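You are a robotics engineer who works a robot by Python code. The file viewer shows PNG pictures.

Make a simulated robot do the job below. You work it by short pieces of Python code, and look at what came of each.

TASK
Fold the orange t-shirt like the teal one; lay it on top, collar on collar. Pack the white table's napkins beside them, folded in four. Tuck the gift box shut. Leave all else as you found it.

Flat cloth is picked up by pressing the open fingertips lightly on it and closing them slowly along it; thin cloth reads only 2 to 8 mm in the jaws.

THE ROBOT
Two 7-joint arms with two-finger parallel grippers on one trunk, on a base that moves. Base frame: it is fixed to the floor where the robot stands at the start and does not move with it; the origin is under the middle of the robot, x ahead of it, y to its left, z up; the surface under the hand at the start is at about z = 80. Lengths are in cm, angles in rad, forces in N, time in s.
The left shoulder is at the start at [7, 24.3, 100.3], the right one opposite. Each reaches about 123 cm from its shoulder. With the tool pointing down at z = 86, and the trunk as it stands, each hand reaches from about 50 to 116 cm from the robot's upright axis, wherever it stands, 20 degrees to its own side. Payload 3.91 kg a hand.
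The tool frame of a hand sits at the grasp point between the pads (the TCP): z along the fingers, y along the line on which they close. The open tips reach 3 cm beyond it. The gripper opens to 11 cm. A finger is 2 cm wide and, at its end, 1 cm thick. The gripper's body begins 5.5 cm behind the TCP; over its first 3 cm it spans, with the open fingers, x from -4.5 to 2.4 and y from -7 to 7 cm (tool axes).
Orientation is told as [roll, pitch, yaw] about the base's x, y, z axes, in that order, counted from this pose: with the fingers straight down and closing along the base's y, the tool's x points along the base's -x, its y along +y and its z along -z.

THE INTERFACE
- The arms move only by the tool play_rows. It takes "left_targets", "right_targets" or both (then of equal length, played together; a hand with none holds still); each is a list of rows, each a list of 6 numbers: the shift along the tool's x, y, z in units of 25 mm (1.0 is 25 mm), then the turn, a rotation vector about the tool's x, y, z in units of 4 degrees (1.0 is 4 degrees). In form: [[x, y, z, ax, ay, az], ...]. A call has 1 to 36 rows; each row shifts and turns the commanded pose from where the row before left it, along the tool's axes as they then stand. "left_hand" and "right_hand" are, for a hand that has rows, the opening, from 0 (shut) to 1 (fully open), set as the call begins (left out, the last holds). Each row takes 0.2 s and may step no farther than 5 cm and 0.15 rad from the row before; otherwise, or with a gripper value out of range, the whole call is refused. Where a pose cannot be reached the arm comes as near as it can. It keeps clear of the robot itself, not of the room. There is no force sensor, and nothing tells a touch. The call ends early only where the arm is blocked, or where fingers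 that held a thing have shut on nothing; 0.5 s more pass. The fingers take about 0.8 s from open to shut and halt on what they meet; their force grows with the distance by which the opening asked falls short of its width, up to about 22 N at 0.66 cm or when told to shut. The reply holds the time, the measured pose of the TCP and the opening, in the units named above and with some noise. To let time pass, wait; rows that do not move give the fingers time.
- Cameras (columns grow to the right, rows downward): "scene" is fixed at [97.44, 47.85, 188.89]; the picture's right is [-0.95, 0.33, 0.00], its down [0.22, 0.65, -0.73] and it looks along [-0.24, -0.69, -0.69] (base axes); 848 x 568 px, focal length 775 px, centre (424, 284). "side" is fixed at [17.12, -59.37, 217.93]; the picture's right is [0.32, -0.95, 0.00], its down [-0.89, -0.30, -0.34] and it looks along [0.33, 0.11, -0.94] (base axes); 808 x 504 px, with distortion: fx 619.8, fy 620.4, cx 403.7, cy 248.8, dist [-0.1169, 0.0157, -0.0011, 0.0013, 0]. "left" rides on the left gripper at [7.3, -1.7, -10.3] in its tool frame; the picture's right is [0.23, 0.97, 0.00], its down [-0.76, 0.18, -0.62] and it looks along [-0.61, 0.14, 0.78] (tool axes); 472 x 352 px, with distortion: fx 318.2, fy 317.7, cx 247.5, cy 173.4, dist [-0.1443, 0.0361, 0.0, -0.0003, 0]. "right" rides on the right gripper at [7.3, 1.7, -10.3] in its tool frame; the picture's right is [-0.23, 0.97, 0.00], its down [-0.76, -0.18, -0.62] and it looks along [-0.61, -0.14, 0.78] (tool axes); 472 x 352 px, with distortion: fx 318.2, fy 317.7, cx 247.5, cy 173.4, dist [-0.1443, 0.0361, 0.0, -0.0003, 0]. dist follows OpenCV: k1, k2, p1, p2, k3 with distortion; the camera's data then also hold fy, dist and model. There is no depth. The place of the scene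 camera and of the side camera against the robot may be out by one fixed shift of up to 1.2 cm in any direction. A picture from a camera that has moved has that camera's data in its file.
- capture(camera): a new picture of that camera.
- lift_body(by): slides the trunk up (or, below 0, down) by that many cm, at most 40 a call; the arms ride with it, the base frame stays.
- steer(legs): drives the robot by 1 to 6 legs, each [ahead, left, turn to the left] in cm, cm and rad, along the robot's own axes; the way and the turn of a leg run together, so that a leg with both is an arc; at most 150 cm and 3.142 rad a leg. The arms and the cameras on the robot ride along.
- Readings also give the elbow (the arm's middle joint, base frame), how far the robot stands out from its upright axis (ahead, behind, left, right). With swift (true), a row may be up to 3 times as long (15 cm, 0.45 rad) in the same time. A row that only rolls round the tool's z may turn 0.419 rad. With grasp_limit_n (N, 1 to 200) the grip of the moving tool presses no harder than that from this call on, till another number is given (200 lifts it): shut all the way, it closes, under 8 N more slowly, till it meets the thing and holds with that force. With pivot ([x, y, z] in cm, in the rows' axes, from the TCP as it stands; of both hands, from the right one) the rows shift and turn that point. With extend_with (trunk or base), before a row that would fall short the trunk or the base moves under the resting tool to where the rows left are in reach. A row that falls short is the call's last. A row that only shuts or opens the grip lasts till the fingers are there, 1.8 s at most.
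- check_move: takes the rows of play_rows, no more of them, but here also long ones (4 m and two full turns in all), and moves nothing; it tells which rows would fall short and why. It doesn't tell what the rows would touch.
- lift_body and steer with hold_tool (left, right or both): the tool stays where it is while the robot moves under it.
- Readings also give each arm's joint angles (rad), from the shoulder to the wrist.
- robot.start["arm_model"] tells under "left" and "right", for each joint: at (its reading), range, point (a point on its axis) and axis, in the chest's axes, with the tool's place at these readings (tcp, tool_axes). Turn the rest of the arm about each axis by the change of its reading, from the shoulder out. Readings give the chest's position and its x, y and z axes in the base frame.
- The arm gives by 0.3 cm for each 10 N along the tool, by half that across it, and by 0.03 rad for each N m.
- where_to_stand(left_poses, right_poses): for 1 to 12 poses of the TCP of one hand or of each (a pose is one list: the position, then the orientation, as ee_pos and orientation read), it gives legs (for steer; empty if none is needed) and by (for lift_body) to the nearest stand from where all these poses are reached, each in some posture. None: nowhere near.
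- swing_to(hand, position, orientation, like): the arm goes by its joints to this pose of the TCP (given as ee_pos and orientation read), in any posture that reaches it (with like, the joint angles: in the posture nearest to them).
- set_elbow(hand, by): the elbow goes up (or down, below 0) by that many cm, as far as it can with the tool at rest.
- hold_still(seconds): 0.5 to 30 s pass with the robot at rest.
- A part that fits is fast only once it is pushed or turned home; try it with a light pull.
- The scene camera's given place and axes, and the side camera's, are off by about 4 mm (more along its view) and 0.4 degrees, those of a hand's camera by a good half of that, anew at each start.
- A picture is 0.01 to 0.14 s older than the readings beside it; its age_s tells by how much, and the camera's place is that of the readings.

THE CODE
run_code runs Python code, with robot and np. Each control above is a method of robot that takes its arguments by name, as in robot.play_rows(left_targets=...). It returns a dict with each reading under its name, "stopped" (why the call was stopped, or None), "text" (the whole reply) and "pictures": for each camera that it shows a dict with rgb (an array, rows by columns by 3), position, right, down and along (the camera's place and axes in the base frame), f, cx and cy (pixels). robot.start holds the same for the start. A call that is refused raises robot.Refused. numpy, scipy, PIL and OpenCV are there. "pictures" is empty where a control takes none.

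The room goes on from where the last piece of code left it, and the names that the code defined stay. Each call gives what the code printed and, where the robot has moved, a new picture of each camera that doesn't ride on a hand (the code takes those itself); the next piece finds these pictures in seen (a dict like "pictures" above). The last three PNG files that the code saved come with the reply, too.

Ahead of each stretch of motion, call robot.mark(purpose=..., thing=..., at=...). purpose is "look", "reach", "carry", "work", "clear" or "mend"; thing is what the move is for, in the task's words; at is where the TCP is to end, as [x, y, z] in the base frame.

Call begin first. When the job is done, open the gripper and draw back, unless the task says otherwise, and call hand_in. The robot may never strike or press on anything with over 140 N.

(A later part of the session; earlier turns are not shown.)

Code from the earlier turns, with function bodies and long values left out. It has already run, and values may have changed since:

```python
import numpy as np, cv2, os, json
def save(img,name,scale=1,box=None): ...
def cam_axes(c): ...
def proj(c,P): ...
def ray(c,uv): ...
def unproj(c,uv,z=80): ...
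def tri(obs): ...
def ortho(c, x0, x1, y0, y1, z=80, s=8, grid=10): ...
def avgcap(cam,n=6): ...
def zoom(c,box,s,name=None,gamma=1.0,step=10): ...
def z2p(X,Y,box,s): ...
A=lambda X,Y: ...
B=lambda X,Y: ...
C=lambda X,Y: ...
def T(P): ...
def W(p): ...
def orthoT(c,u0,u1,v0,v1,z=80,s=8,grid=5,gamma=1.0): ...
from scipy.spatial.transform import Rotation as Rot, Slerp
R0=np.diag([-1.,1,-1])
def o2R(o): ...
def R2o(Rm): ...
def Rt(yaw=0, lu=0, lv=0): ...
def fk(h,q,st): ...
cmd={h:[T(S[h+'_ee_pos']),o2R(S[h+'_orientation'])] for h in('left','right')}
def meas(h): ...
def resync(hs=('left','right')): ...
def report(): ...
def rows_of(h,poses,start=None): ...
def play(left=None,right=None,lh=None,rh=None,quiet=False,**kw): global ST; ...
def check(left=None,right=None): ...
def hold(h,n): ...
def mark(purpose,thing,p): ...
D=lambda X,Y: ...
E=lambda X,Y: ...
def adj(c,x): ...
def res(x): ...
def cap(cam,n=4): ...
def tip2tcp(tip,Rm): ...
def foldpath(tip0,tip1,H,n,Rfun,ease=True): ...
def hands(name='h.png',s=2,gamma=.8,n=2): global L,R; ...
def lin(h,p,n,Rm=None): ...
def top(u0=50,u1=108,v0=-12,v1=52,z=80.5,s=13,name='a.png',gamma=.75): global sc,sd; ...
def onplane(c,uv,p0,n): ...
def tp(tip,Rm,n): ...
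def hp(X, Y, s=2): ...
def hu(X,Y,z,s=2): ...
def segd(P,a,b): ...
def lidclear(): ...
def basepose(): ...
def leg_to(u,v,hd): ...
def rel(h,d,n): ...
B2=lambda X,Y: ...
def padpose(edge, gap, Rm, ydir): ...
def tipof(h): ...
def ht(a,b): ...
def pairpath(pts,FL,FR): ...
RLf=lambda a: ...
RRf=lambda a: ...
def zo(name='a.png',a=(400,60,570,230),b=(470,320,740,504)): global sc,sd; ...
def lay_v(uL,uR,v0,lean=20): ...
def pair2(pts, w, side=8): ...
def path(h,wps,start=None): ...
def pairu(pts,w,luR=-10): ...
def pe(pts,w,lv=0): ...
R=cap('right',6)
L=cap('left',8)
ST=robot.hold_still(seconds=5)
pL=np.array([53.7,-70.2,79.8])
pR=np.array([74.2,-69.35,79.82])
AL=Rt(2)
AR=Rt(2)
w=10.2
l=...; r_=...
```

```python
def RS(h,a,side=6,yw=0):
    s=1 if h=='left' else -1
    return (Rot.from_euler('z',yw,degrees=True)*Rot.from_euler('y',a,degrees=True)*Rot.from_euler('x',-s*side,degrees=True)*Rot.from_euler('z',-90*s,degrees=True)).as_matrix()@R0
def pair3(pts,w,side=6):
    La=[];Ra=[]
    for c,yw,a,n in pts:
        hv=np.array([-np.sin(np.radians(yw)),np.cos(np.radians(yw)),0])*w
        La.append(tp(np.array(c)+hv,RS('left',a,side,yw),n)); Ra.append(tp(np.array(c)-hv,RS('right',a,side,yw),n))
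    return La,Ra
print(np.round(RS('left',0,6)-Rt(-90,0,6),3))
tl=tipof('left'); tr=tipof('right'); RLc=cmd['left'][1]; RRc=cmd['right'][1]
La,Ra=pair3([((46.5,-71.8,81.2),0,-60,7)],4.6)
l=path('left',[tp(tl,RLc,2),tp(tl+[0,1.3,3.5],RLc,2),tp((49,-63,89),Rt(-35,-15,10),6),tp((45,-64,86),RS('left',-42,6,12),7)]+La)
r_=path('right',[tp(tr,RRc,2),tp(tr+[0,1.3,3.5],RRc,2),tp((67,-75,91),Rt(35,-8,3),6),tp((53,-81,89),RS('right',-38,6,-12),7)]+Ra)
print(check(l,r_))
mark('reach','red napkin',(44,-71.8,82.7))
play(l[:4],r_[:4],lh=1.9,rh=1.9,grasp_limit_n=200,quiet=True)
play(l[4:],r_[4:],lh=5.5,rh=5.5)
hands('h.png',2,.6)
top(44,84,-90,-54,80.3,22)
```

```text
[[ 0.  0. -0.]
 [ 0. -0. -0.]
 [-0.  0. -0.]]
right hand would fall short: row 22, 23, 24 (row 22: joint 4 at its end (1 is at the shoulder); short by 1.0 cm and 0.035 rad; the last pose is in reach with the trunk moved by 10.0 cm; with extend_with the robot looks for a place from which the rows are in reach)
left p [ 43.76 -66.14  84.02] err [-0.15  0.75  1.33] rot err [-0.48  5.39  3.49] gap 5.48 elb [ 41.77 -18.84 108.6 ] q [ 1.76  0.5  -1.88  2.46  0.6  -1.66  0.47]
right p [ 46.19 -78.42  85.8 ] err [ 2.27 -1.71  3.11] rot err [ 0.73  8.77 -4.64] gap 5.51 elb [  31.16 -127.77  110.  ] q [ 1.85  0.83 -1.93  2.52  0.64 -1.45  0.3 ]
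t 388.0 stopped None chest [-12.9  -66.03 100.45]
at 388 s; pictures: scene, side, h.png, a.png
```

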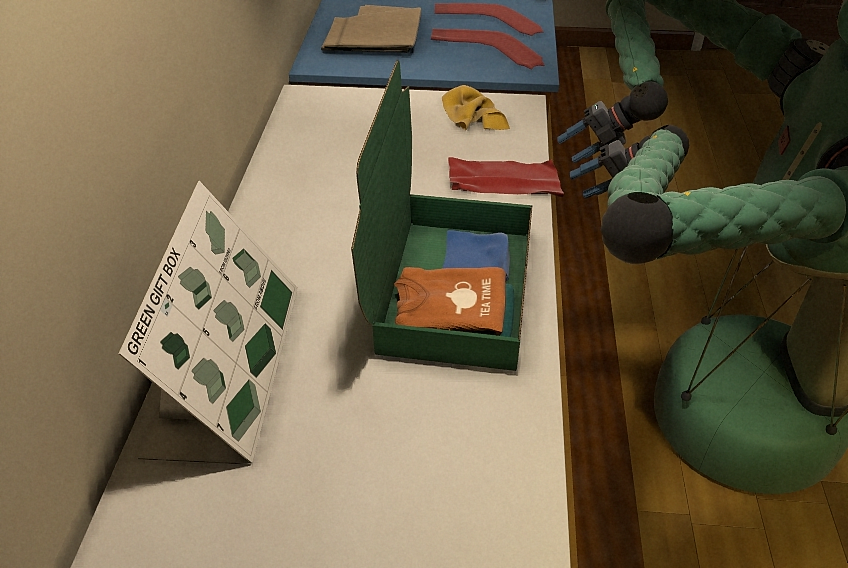

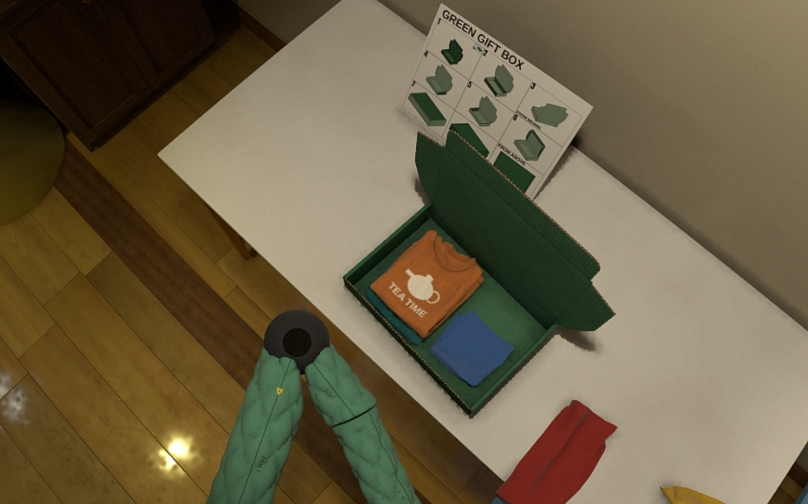

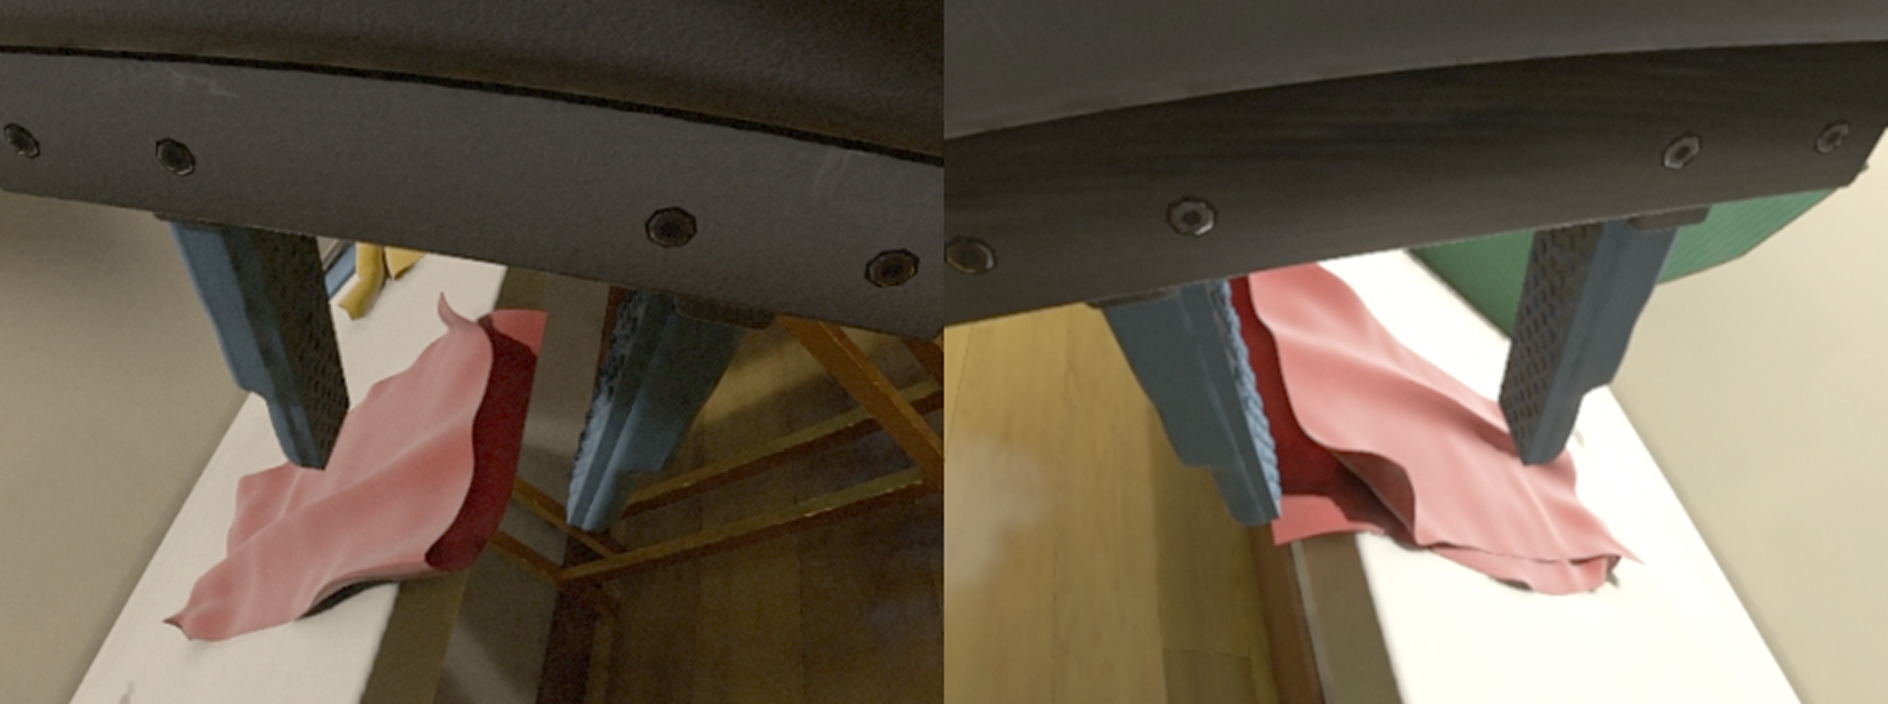

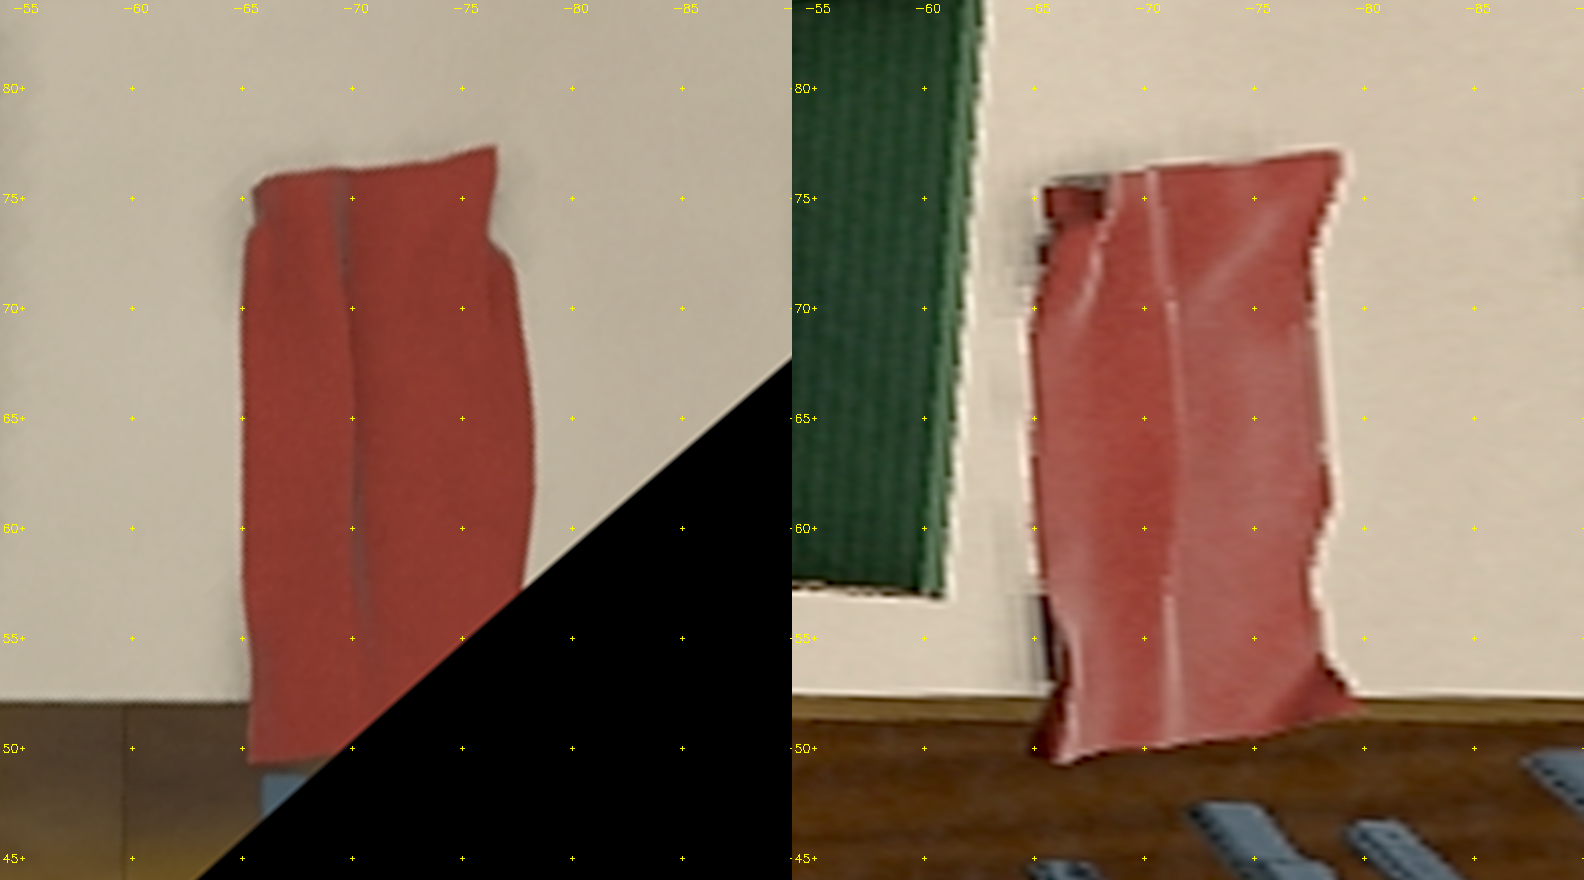

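```python
print(ST['text'][:300])
resync()
print('lower corner',ht((545,312),(1275,545)),'top corner',ht((443,293),(1416,543)))
sc=cap('scene',4)
x,y=proj(sc,W(np.array([49.5,-65.5,80])))
print(x,y)
for px in [(430,560),(470,567),(497,530),(520,440),(473,445)]:
    print(px,[hu(*px,z).round(1) for z in (78,79,80,81)])
print(tipof('left'),tipof('right'))
La,Ra=pair3([((49.6,-71.3,80.2),0,-55,4),((52.6,-71.3,79.2),0,-55,3),((52.55,-71.3,80.6),0,-55,2),((52.4,-71.3,81.6),0,-55,2)],4.3)
l=path('left',La); r_=path('right',Ra)
print(check(l,r_))
```

```text
t: 388.0
left_ee_pos: [13.08, -78.22, 84.02]
left_orientation: [0.956, -0.066, -2.014]
left_finger_gap: 5.48
left_joint angles: [1.759, 0.499, -1.878, 2.464, 0.597, -1.662, 0.473]
left_elbow: [30.5, -34.2, 108.6]
right_ee_pos: [10.3, -90.43, 85.8]
right_orientation: [-0.897, -0.072, 1.152]
right_fin
lower corner (array([ 50.04, -77.56,  78.31]), array([0.1, 0.1])) top corner (array([ 53.21, -78.38,  81.37]), array([0.16, 0.16]))
562.503214918472 195.56706731353665
(430, 560) [array([ 53.7, -67.3,  78. ]), array([ 51.8, -66.4,  79. ]), array([ 49.9, -65.5,  80. ]), array([ 48. , -64.6,  81. ])]
(470, 567) [array([ 51. , -66.5,  78. ]), array([ 49.4, -65.7,  79. ]), array([ 47.7, -64.9,  80. ]), array([ 46.1, -64.1,  81. ])]
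(497, 530) [array([ 50. , -67.6,  78. ]), array([ 48.5, -66.7,  79. ]), array([ 46.9, -65.7,  80. ]), array([ 45.4, -64.8,  81. ])]
(520, 440) [array([ 49.9, -71.1,  78. ]), array([ 48.4, -69.8,  79. ]), array([ 46.9, -68.6,  80. ]), array([ 45.4, -67.3,  81. ])]
(473, 445) [array([ 53.1, -72.2,  78. ]), array([ 51.3, -70.8,  79. ]), array([ 49.4, -69.4,  80. ]), array([ 47.6, -68. ,  81. ])]
[ 46.21 -66.31  82.29] [ 48.54 -78.29  83.93]
every row is in reach
at 388 s; pictures: scene, side
```

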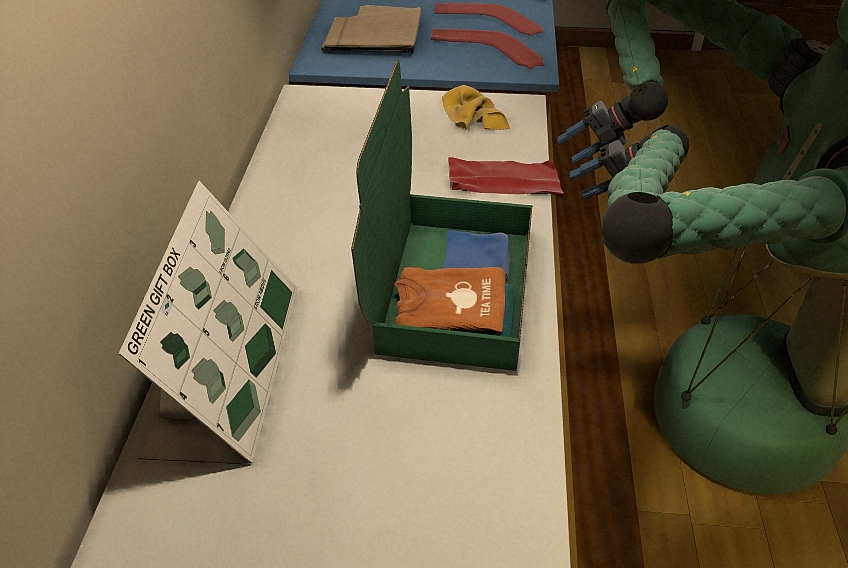

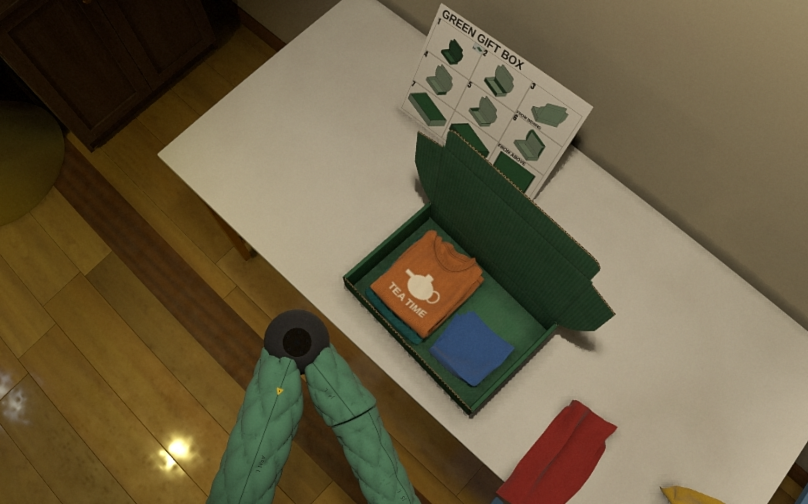

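```python
mark('reach','red napkin',(50,-71.3,83.3))
La,Ra=pair3([((49.6,-71.3,79.9),0,-55,4)],4.3)
play(path('left',La),path('right',Ra),lh=5.8,rh=5.8)
e=max(np.linalg.norm(meas(h)[0]-cmd[h][0]) for h in cmd)
if e<.5:
    La,Ra=pair3([((52.6,-71.3,79.15),0,-55,3),((52.55,-71.3,80.6),0,-55,2),((52.4,-71.3,81.5),0,-55,2)],4.3)
    play(path('left',La),path('right',Ra))
hands('h.png',2,.6)
```

```text
left p [ 47.11 -66.69  81.56] err [-0.05  0.   -0.05] rot err [ 0.09 -0.27 -0.24] gap 5.78 elb [ 41.5  -17.97 107.5 ] q [ 1.74  0.52 -1.93  2.4   0.51 -1.55  0.41]
right p [ 47.16 -75.87  81.67] err [-0.    0.04  0.06] rot err [ 0.38 -0.34  0.05] gap 5.81 elb [  33.58 -125.82  107.1 ] q [ 1.77  0.78 -1.99  2.5   0.44 -1.42  0.31]
t 389.3 stopped None chest [-12.87 -66.   100.42]
left p [ 49.9  -66.73  83.19] err [-0.06 -0.05 -0.02] rot err [ 0.09 -0.27 -0.24] gap 5.78 elb [ 40.86 -17.27 108.9 ] q [ 1.77  0.53 -1.91  2.36  0.55 -1.49  0.37]
right p [ 49.97 -75.91  83.27] err [0.02 0.01 0.06] rot err [ 0.37 -0.23  0.05] gap 5.81 elb [  33.12 -126.02  108.4 ] q [ 1.8   0.79 -1.97  2.45  0.49 -1.37  0.27]
t 391.1 stopped None chest [-12.87 -66.02 100.38]
at 391 s; pictures: scene, side, h.png
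```

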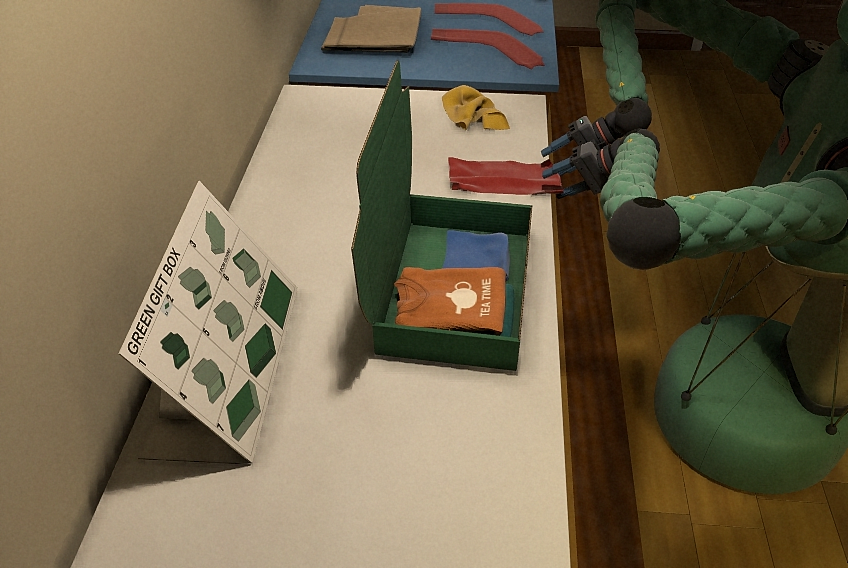

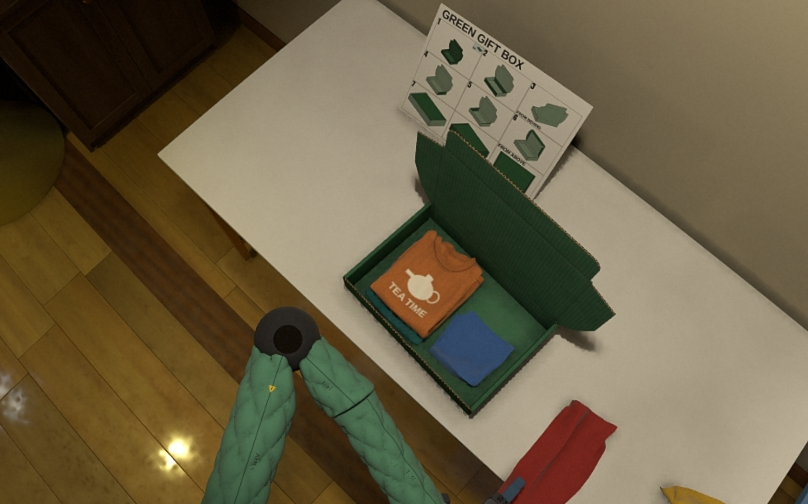

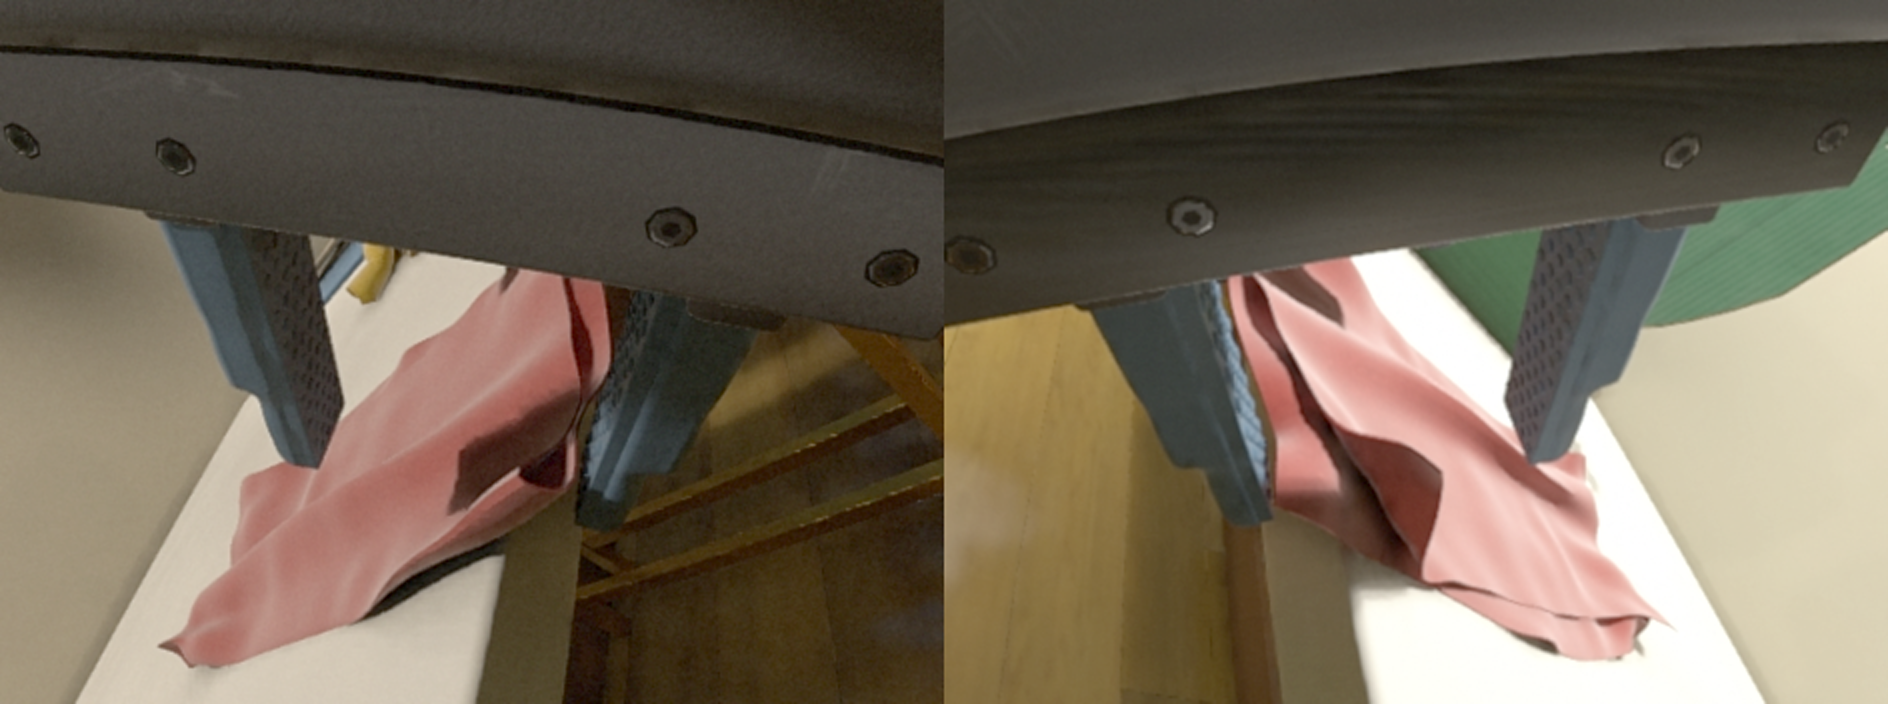

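```python
for px in [(1300,365),(1338,430),(1375,490),(1425,580),(1440,470),(1275,505),(1262,400)]:
    print(px,[hu(*px,z).round(1) for z in (80,80.7,81.5)])
for px in [(565,280),(578,370),(577,425)]:
    print(px,[hu(*px,z).round(1) for z in (80,80.7,81.5)])
```

```text
(1300, 365) [array([ 51.8, -71.7,  80. ]), array([ 50.8, -72.9,  80.7]), array([ 49.6, -74.3,  81.5])]
(1338, 430) [array([ 53. , -73.5,  80. ]), array([ 51.9, -74.5,  80.7]), array([ 50.6, -75.7,  81.5])]
(1375, 490) [array([ 54.2, -75. ,  80. ]), array([ 52.9, -75.9,  80.7]), array([ 51.5, -76.9,  81.5])]
(1425, 580) [array([ 55.5, -77.3,  80. ]), array([ 54.2, -78. ,  80.7]), array([ 52.6, -78.8,  81.5])]
(1440, 470) [array([ 59.1, -72.2,  80. ]), array([ 57.3, -73.4,  80.7]), array([ 55.4, -74.7,  81.5])]
(1275, 505) [array([ 49.9, -77.1,  80. ]), array([ 49.1, -77.8,  80.7]), array([ 48.1, -78.6,  81.5])]
(1262, 400) [array([ 50. , -74.1,  80. ]), array([ 49.1, -75.1,  80.7]), array([ 48.2, -76.2,  81.5])]
(565, 280) [array([ 50.9, -74.1,  80. ]), array([ 49.9, -72.5,  80.7]), array([ 48.9, -70.8,  81.5])]
(578, 370) [array([ 49.8, -69.5,  80. ]), array([ 49. , -68.4,  80.7]), array([ 48. , -67.1,  81.5])]
(577, 425) [array([ 49.6, -67.6,  80. ]), array([ 48.8, -66.7,  80.7]), array([ 47.9, -65.7,  81.5])]
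at 391 s; pictures: none, as the robot has not moved
```

```python
La,Ra=pair3([((52.95,-71.3,81.7),0,-55,2),((52.95,-71.3,81.7),0,-55,6)],4.3)
play(path('left',La),path('right',Ra),lh=0,rh=0,grasp_limit_n=12)
hands('h.png',2,.6)
```

```text
left p [ 50.45 -66.69  83.42] err [-0.06 -0.    0.01] rot err [ 0.22 -0.16 -0.19] gap 0.23 elb [ 40.78 -17.09 109.  ] q [ 1.77  0.54 -1.91  2.35  0.56 -1.48  0.36]
right p [ 50.58 -75.88  83.45] err [0.08 0.04 0.04] rot err [-0.04 -0.15  0.06] gap 0.26 elb [  33.17 -125.89  108.5 ] q [ 1.8   0.78 -1.97  2.44  0.5  -1.36  0.26]
t 393.5 stopped None chest [-12.86 -66.03 100.38]
at 394 s; pictures: scene, side, h.png
```

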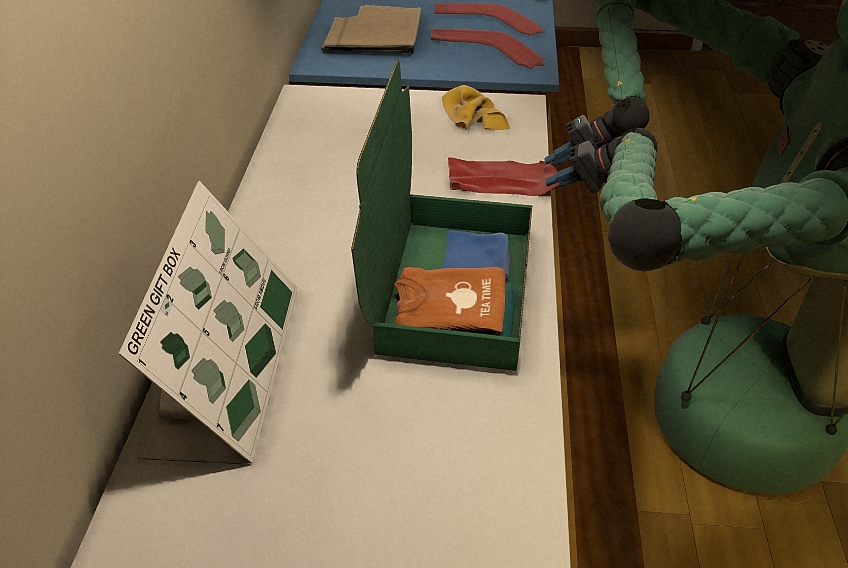

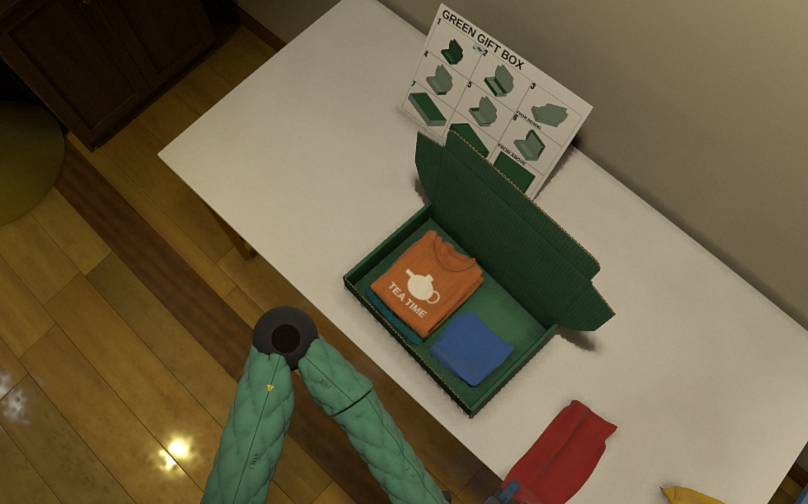

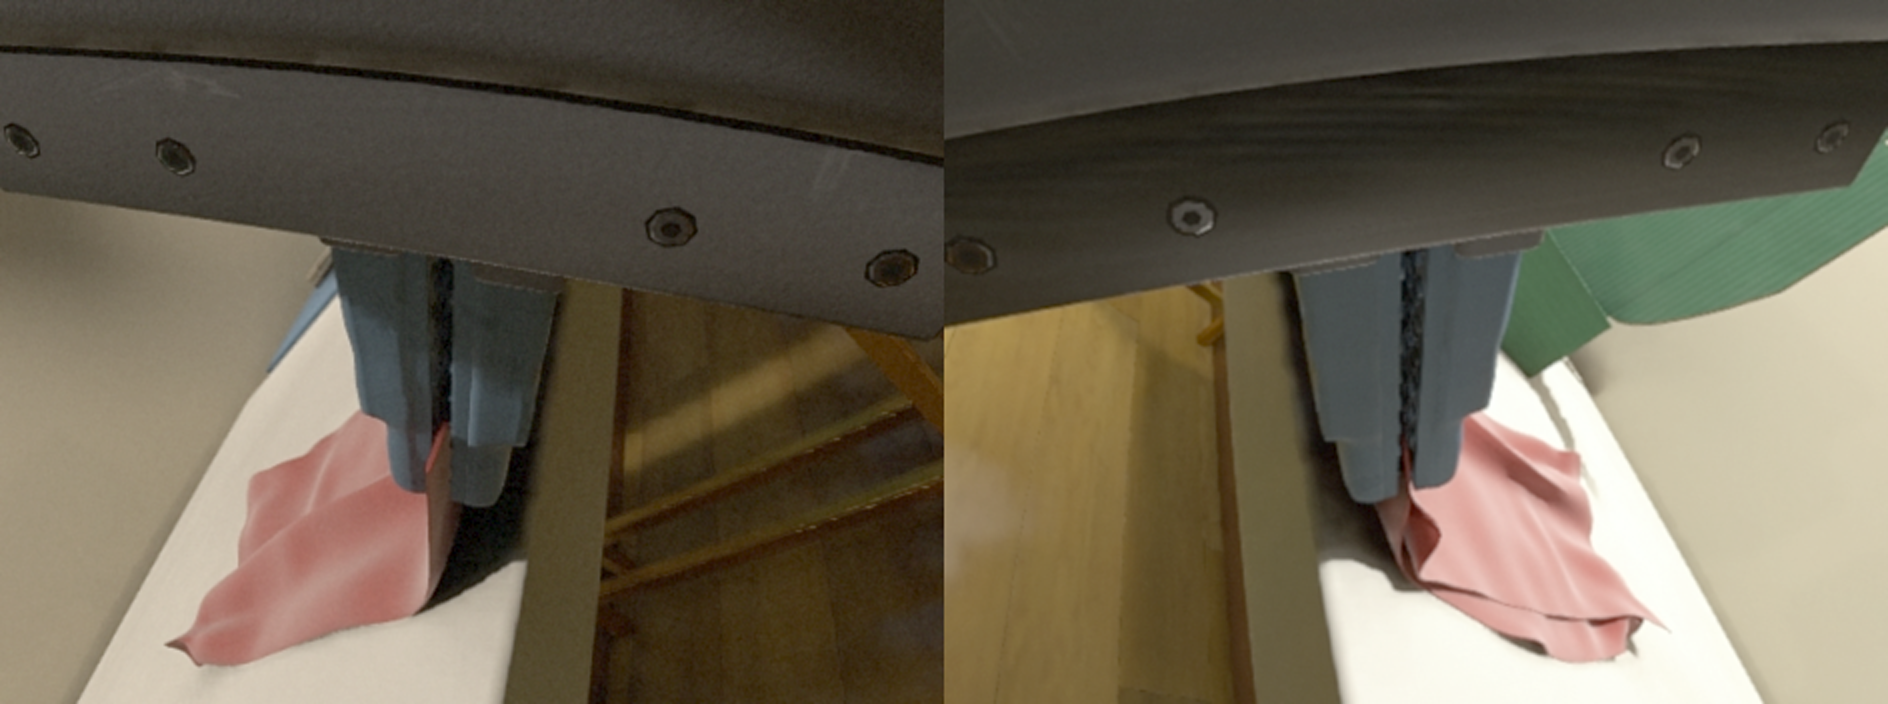

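```python
wS=4.3
La,Ra=pair3([((55.5,-71.3,87),0,-47,3),((60.5,-71,97),0,-28,4),((63.5,-69,106.5),0,-12,4),((64,-60,112.5),-1,-5,4),((63,-48,112.7),-3,0,4),((62.3,-41.2,110.5),-3.8,0,4),((62.2,-41.1,106.3),-3.8,0,4)],wS)
l=path('left',La); r_=path('right',Ra)
c=check(l,r_); print(c)
if 'every row' in c:
    mark('carry','red napkin',(62.2,-41.1,109.3))
    play(l,r_,lh=0,rh=0,grasp_limit_n=15)
    lidclear()
    hands('h.png',2,.6)
    zo('a.png',(400,110,570,290),(380,260,600,450))
```

```text
every row is in reach
left p [ 62.37 -36.6  109.3 ] err [-0.14 -0.1   0.02] rot err [-0.02 -0.11  0.01] gap 0.23 elb [ 26.88  -1.61 114.5 ] q [ 1.97  0.9  -1.56  1.71  1.93 -1.77 -0.78]
right p [ 61.87 -45.76 109.55] err [-0.02 -0.06  0.27] rot err [ 0.18 -0.13  0.18] gap 0.23 elb [ 41.48 -94.39 124.9 ] q [ 2.05  0.15 -1.67  1.4   2.06 -1.51 -0.26]
t 400.2 stopped None chest [-12.73 -65.6  100.38]
left wrist [ 62.46 -34.61 128.2 ] forearm axis to lid 25.5
right wrist [ 61.7  -47.8  128.44] forearm axis to lid 25.5
at 400 s; pictures: scene, side, h.png, a.png
```

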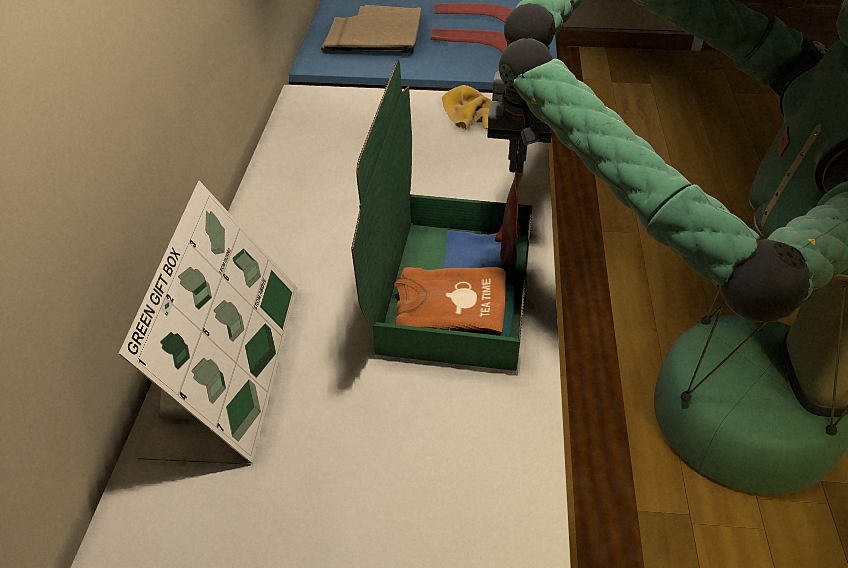

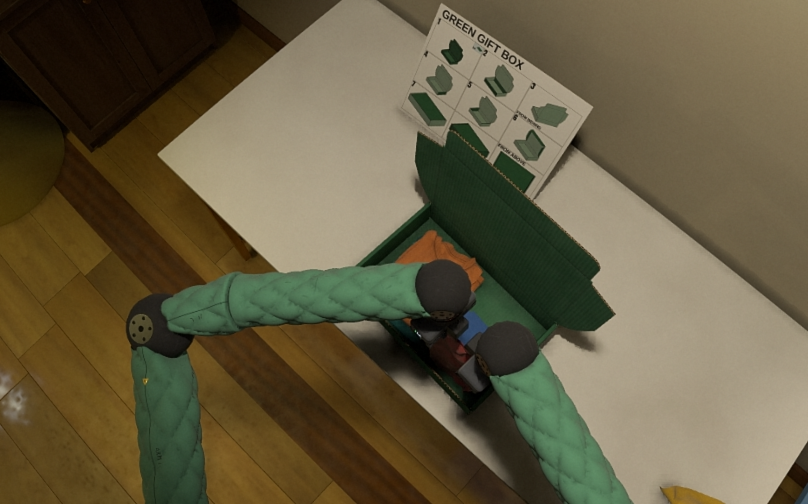

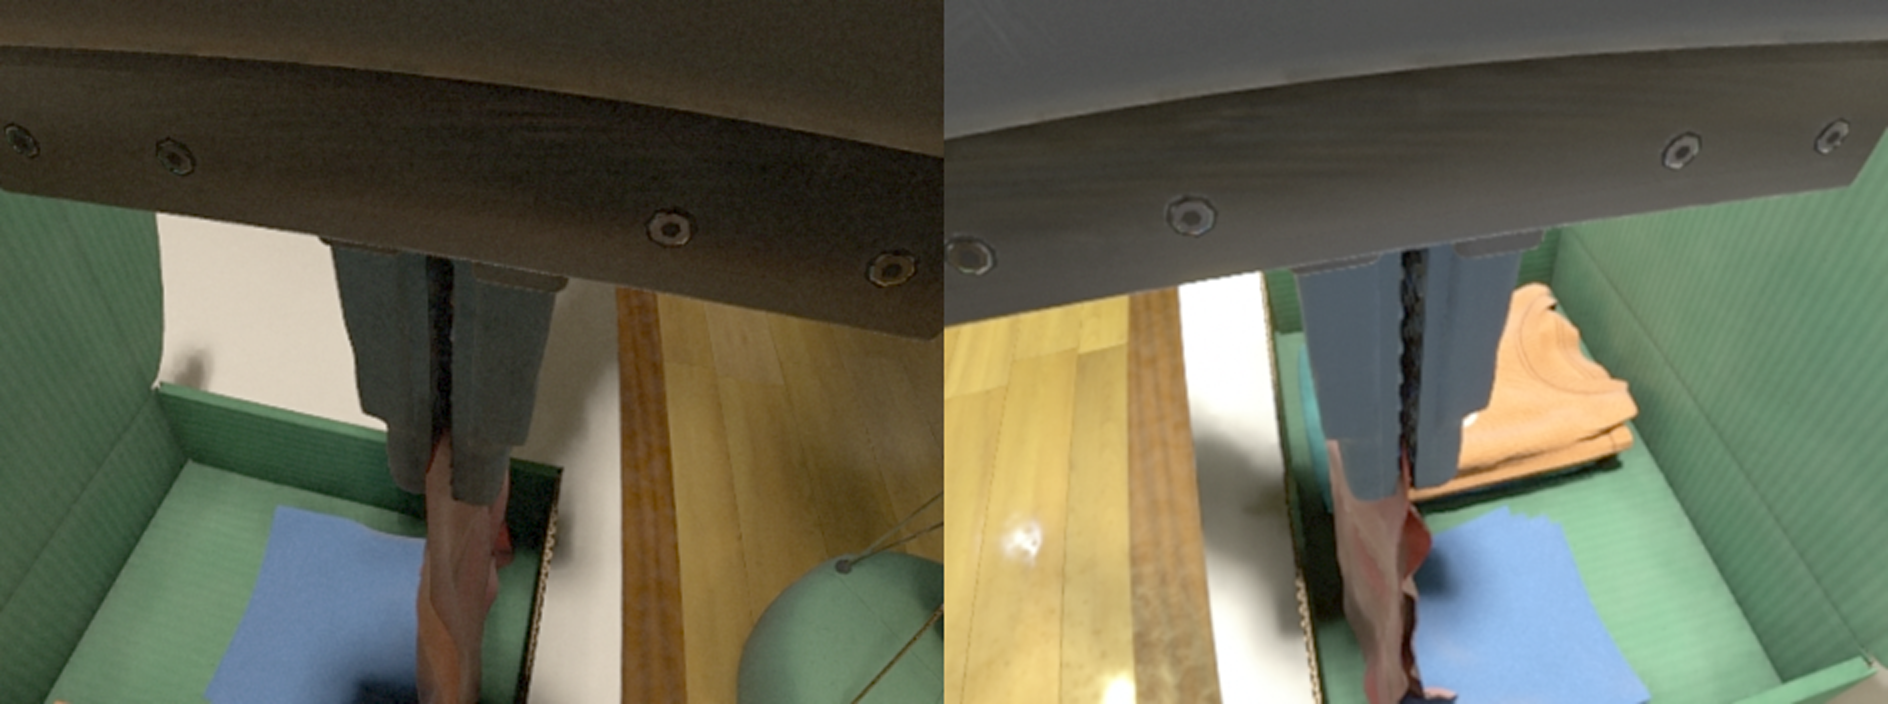

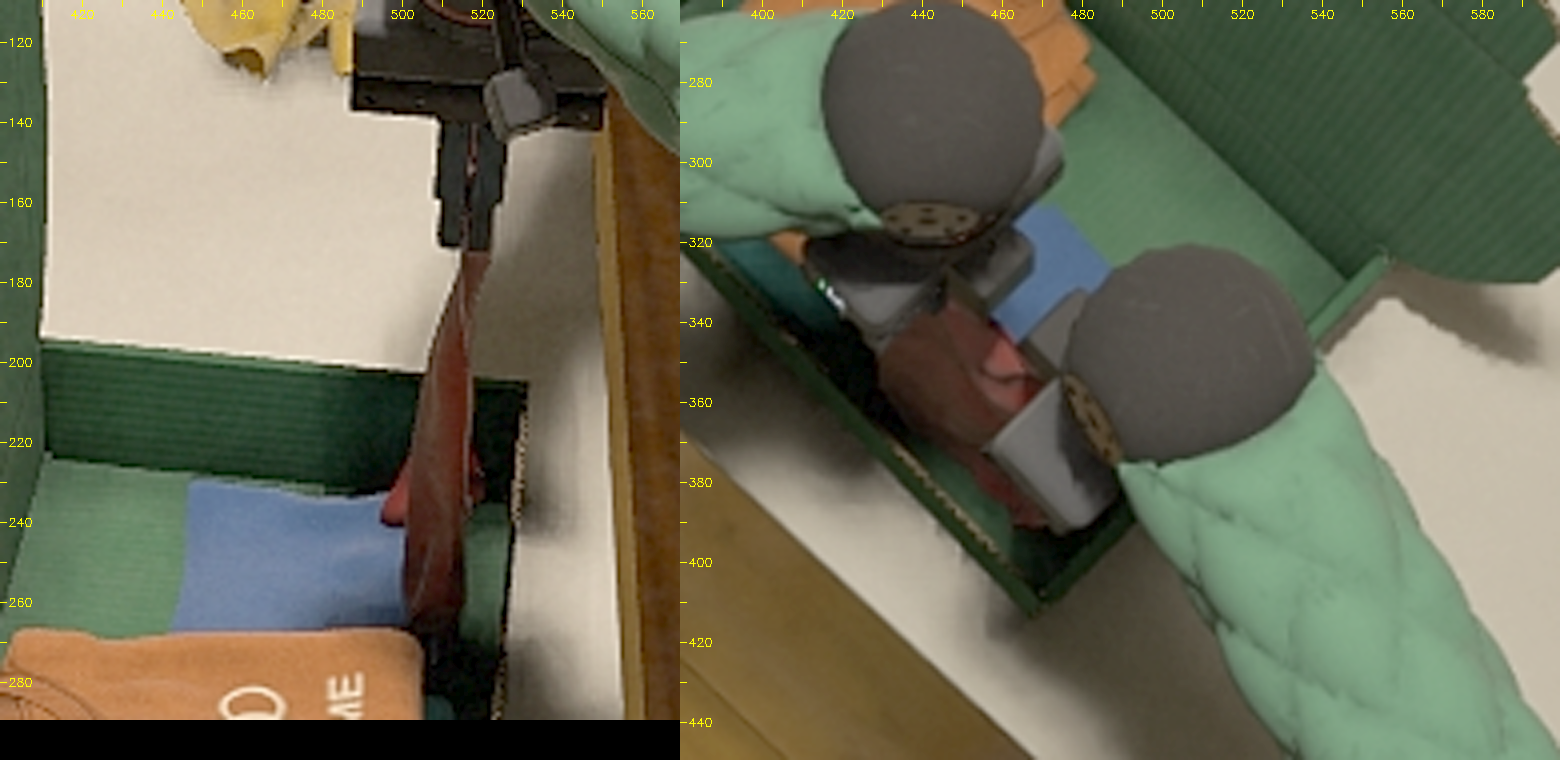

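```python
La,Ra=pair3([((61.2,-41.0,104.3),-3.8,0,2),((63.6,-41.1,102.7),-3.8,-2,2),((67.6,-41.4,99.4),-3.8,-5,3),((72,-41.7,95.2),-3.8,-8,3),((76,-41.9,91.3),-3.8,-10,3)],wS)
l=path('left',La); r_=path('right',Ra)
c=check(l,r_); print(c)
if 'every row' in c:
    mark('work','red napkin',(75.5,-41.9,94.3))
    play(l,r_)
    lidclear()
    hands('h.png',2,.6)
    zo('a.png',(400,150,570,290),(380,260,600,450))
```

```text
every row is in reach
left p [ 75.77 -37.33  94.27] err [-0.02 -0.07  0.03] rot err [-0.29 -0.12 -0.03] gap 0.23 elb [ 32.02  -4.79 108.9 ] q [ 1.79  0.82 -1.64  1.55  1.68 -1.45 -0.91]
right p [ 75.2  -46.51  94.5 ] err [ 0.02 -0.04  0.26] rot err [ 0.39 -0.05 -0.05] gap 0.23 elb [ 44.91 -91.77 117.  ] q [ 1.9   0.1  -1.8   1.25  1.81 -1.31 -0.39]
t 403.5 stopped None chest [-12.56 -65.58 100.44]
left wrist [ 72.59 -35.03 112.86] forearm axis to lid 13.9
right wrist [ 71.77 -48.39 113.09] forearm axis to lid 13.8
at 404 s; pictures: scene, side, h.png, a.png
```

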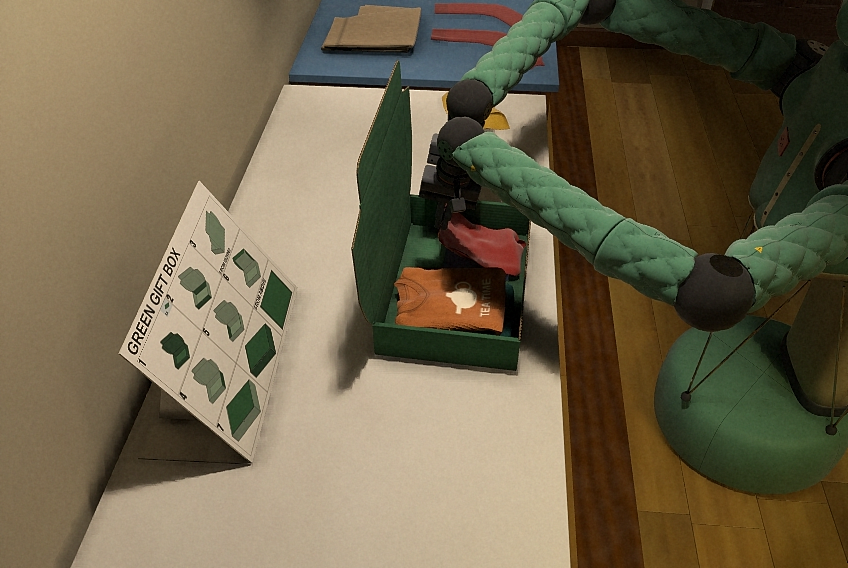

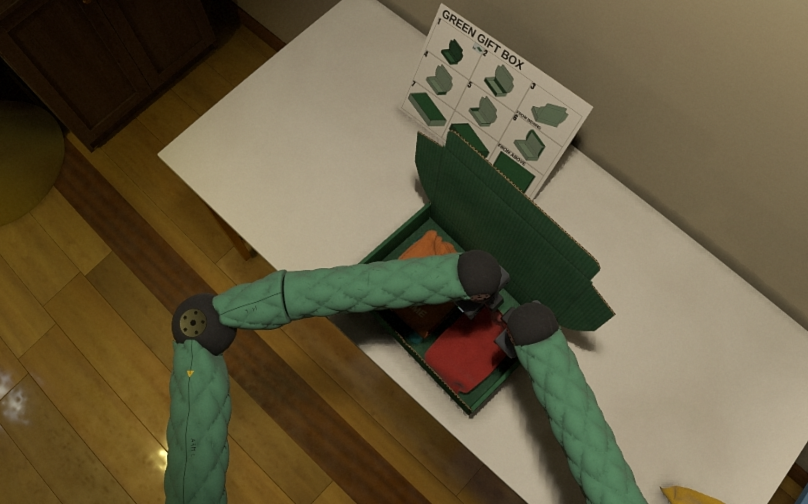

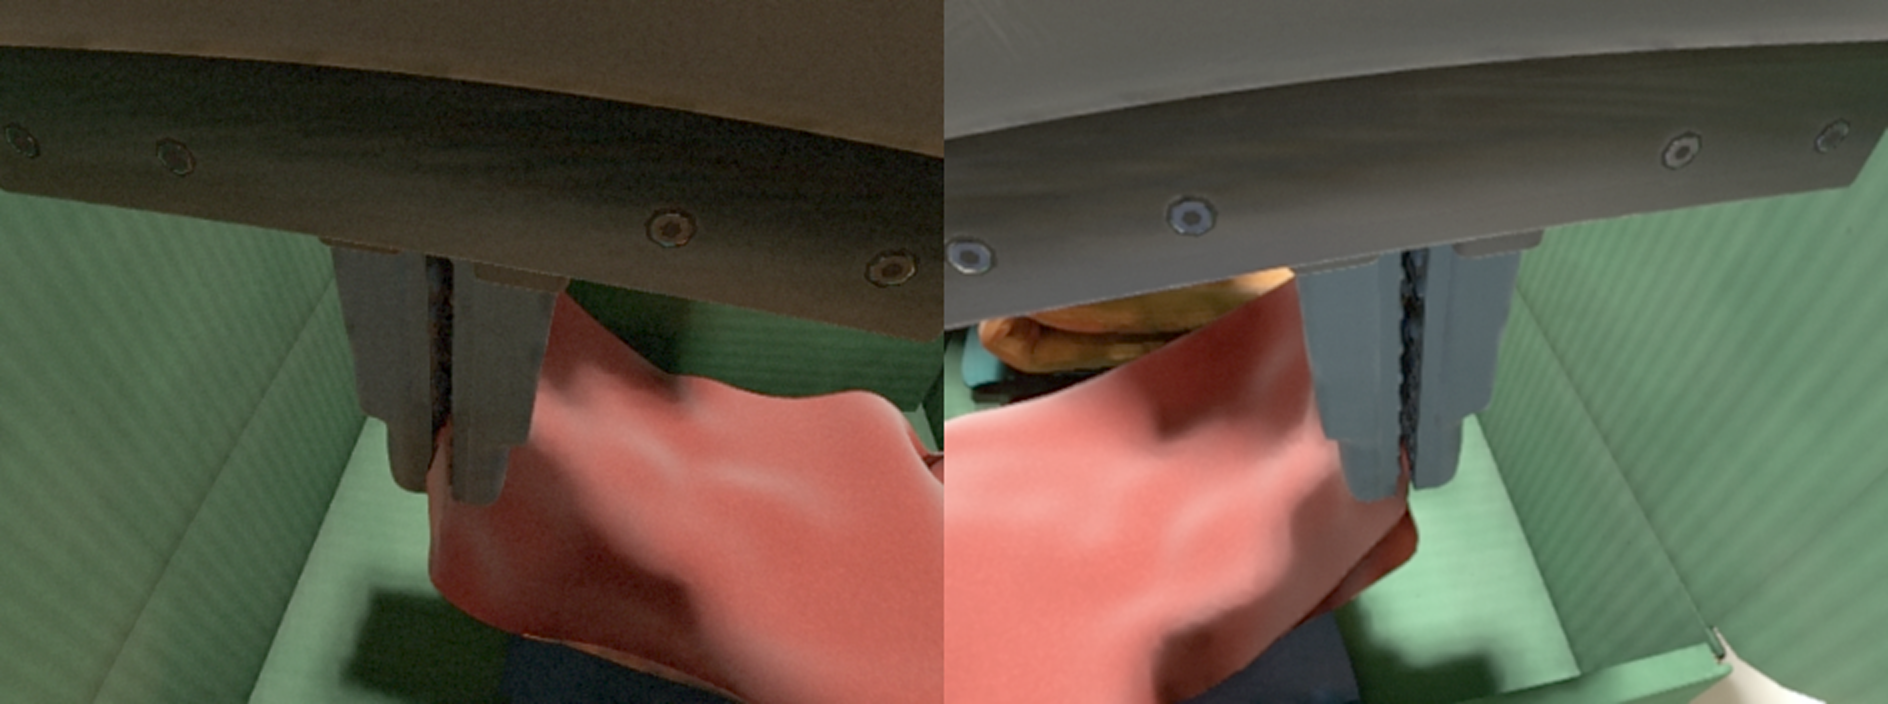

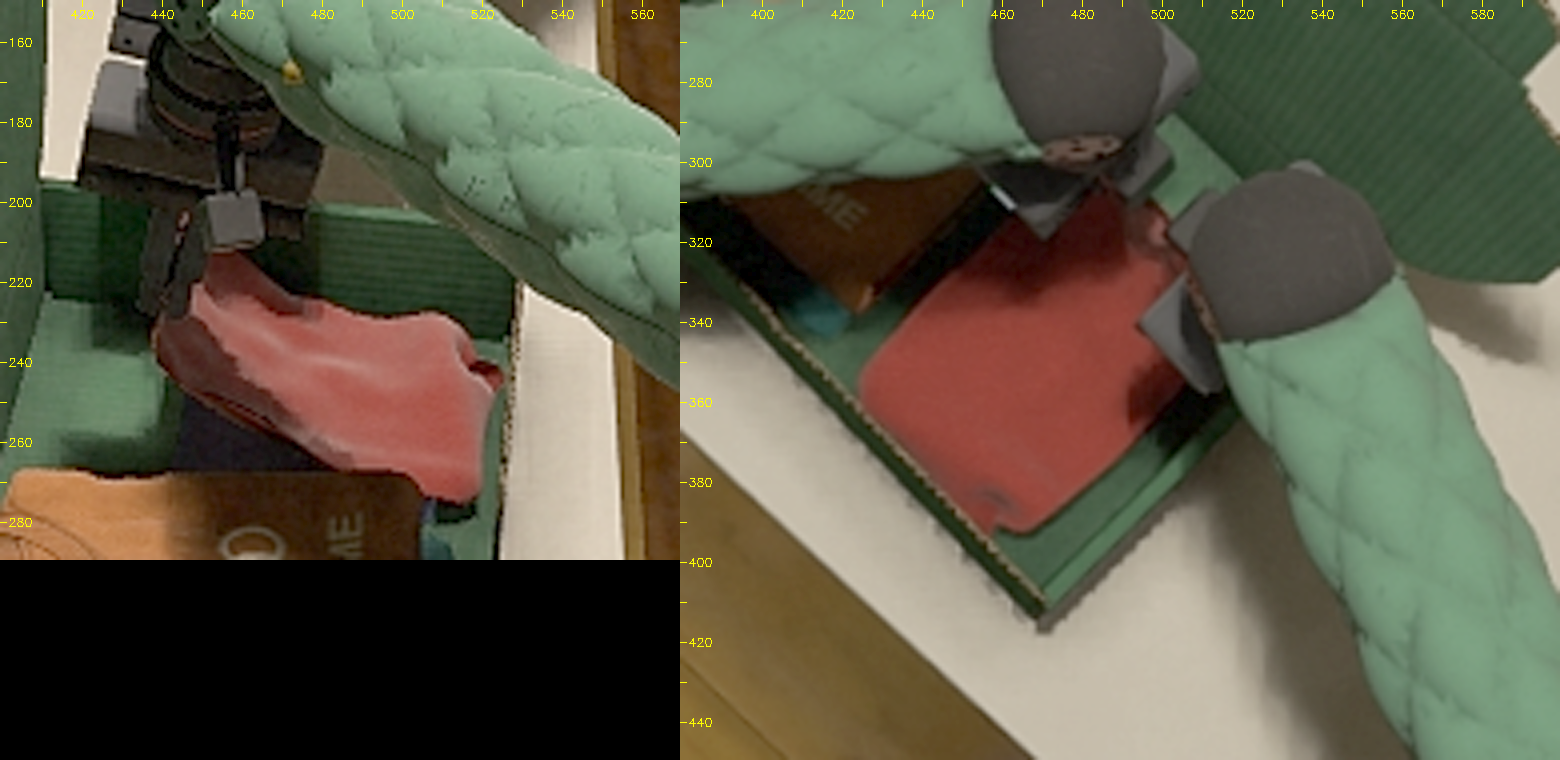

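```python
report()
sc=cap('scene',8); sd=cap('side',8)
save(np.hstack([zoom(sc,(430,200,535,295),9,None,.55),zoom(sd,(410,305,515,400),9,None,.6)]),'a.png')
for a,b in [((519,273),(425,354)),((508,228),(467,392)),((525,243),(458,393))]:
    P_,r=tri([(sc,a),(sd,b)]); print(a,b,T(P_).round(1),r)
hands('h.png',2,.6)
```

```text
left p [ 75.77 -37.33  94.27] err [-0.02 -0.07  0.03] rot err [-0.29 -0.12 -0.03] gap 0.23 elb [ 32.02  -4.79 108.9 ] q [ 1.79  0.82 -1.64  1.55  1.68 -1.45 -0.91]
right p [ 75.2  -46.51  94.5 ] err [ 0.02 -0.04  0.26] rot err [ 0.39 -0.05 -0.05] gap 0.23 elb [ 44.91 -91.77 117.  ] q [ 1.9   0.1  -1.8   1.25  1.81 -1.31 -0.39]
t 403.5 stopped None chest [-12.56 -65.58 100.44]
(519, 273) (425, 354) [ 60.4 -34.9  82.7] [0.42 0.42]
(508, 228) (467, 392) [ 61.5 -47.3  83.9] [0.91 0.91]
(525, 243) (458, 393) [ 59.  -45.7  81.6] [0.45 0.45]
at 404 s; pictures: a.png, h.png
```

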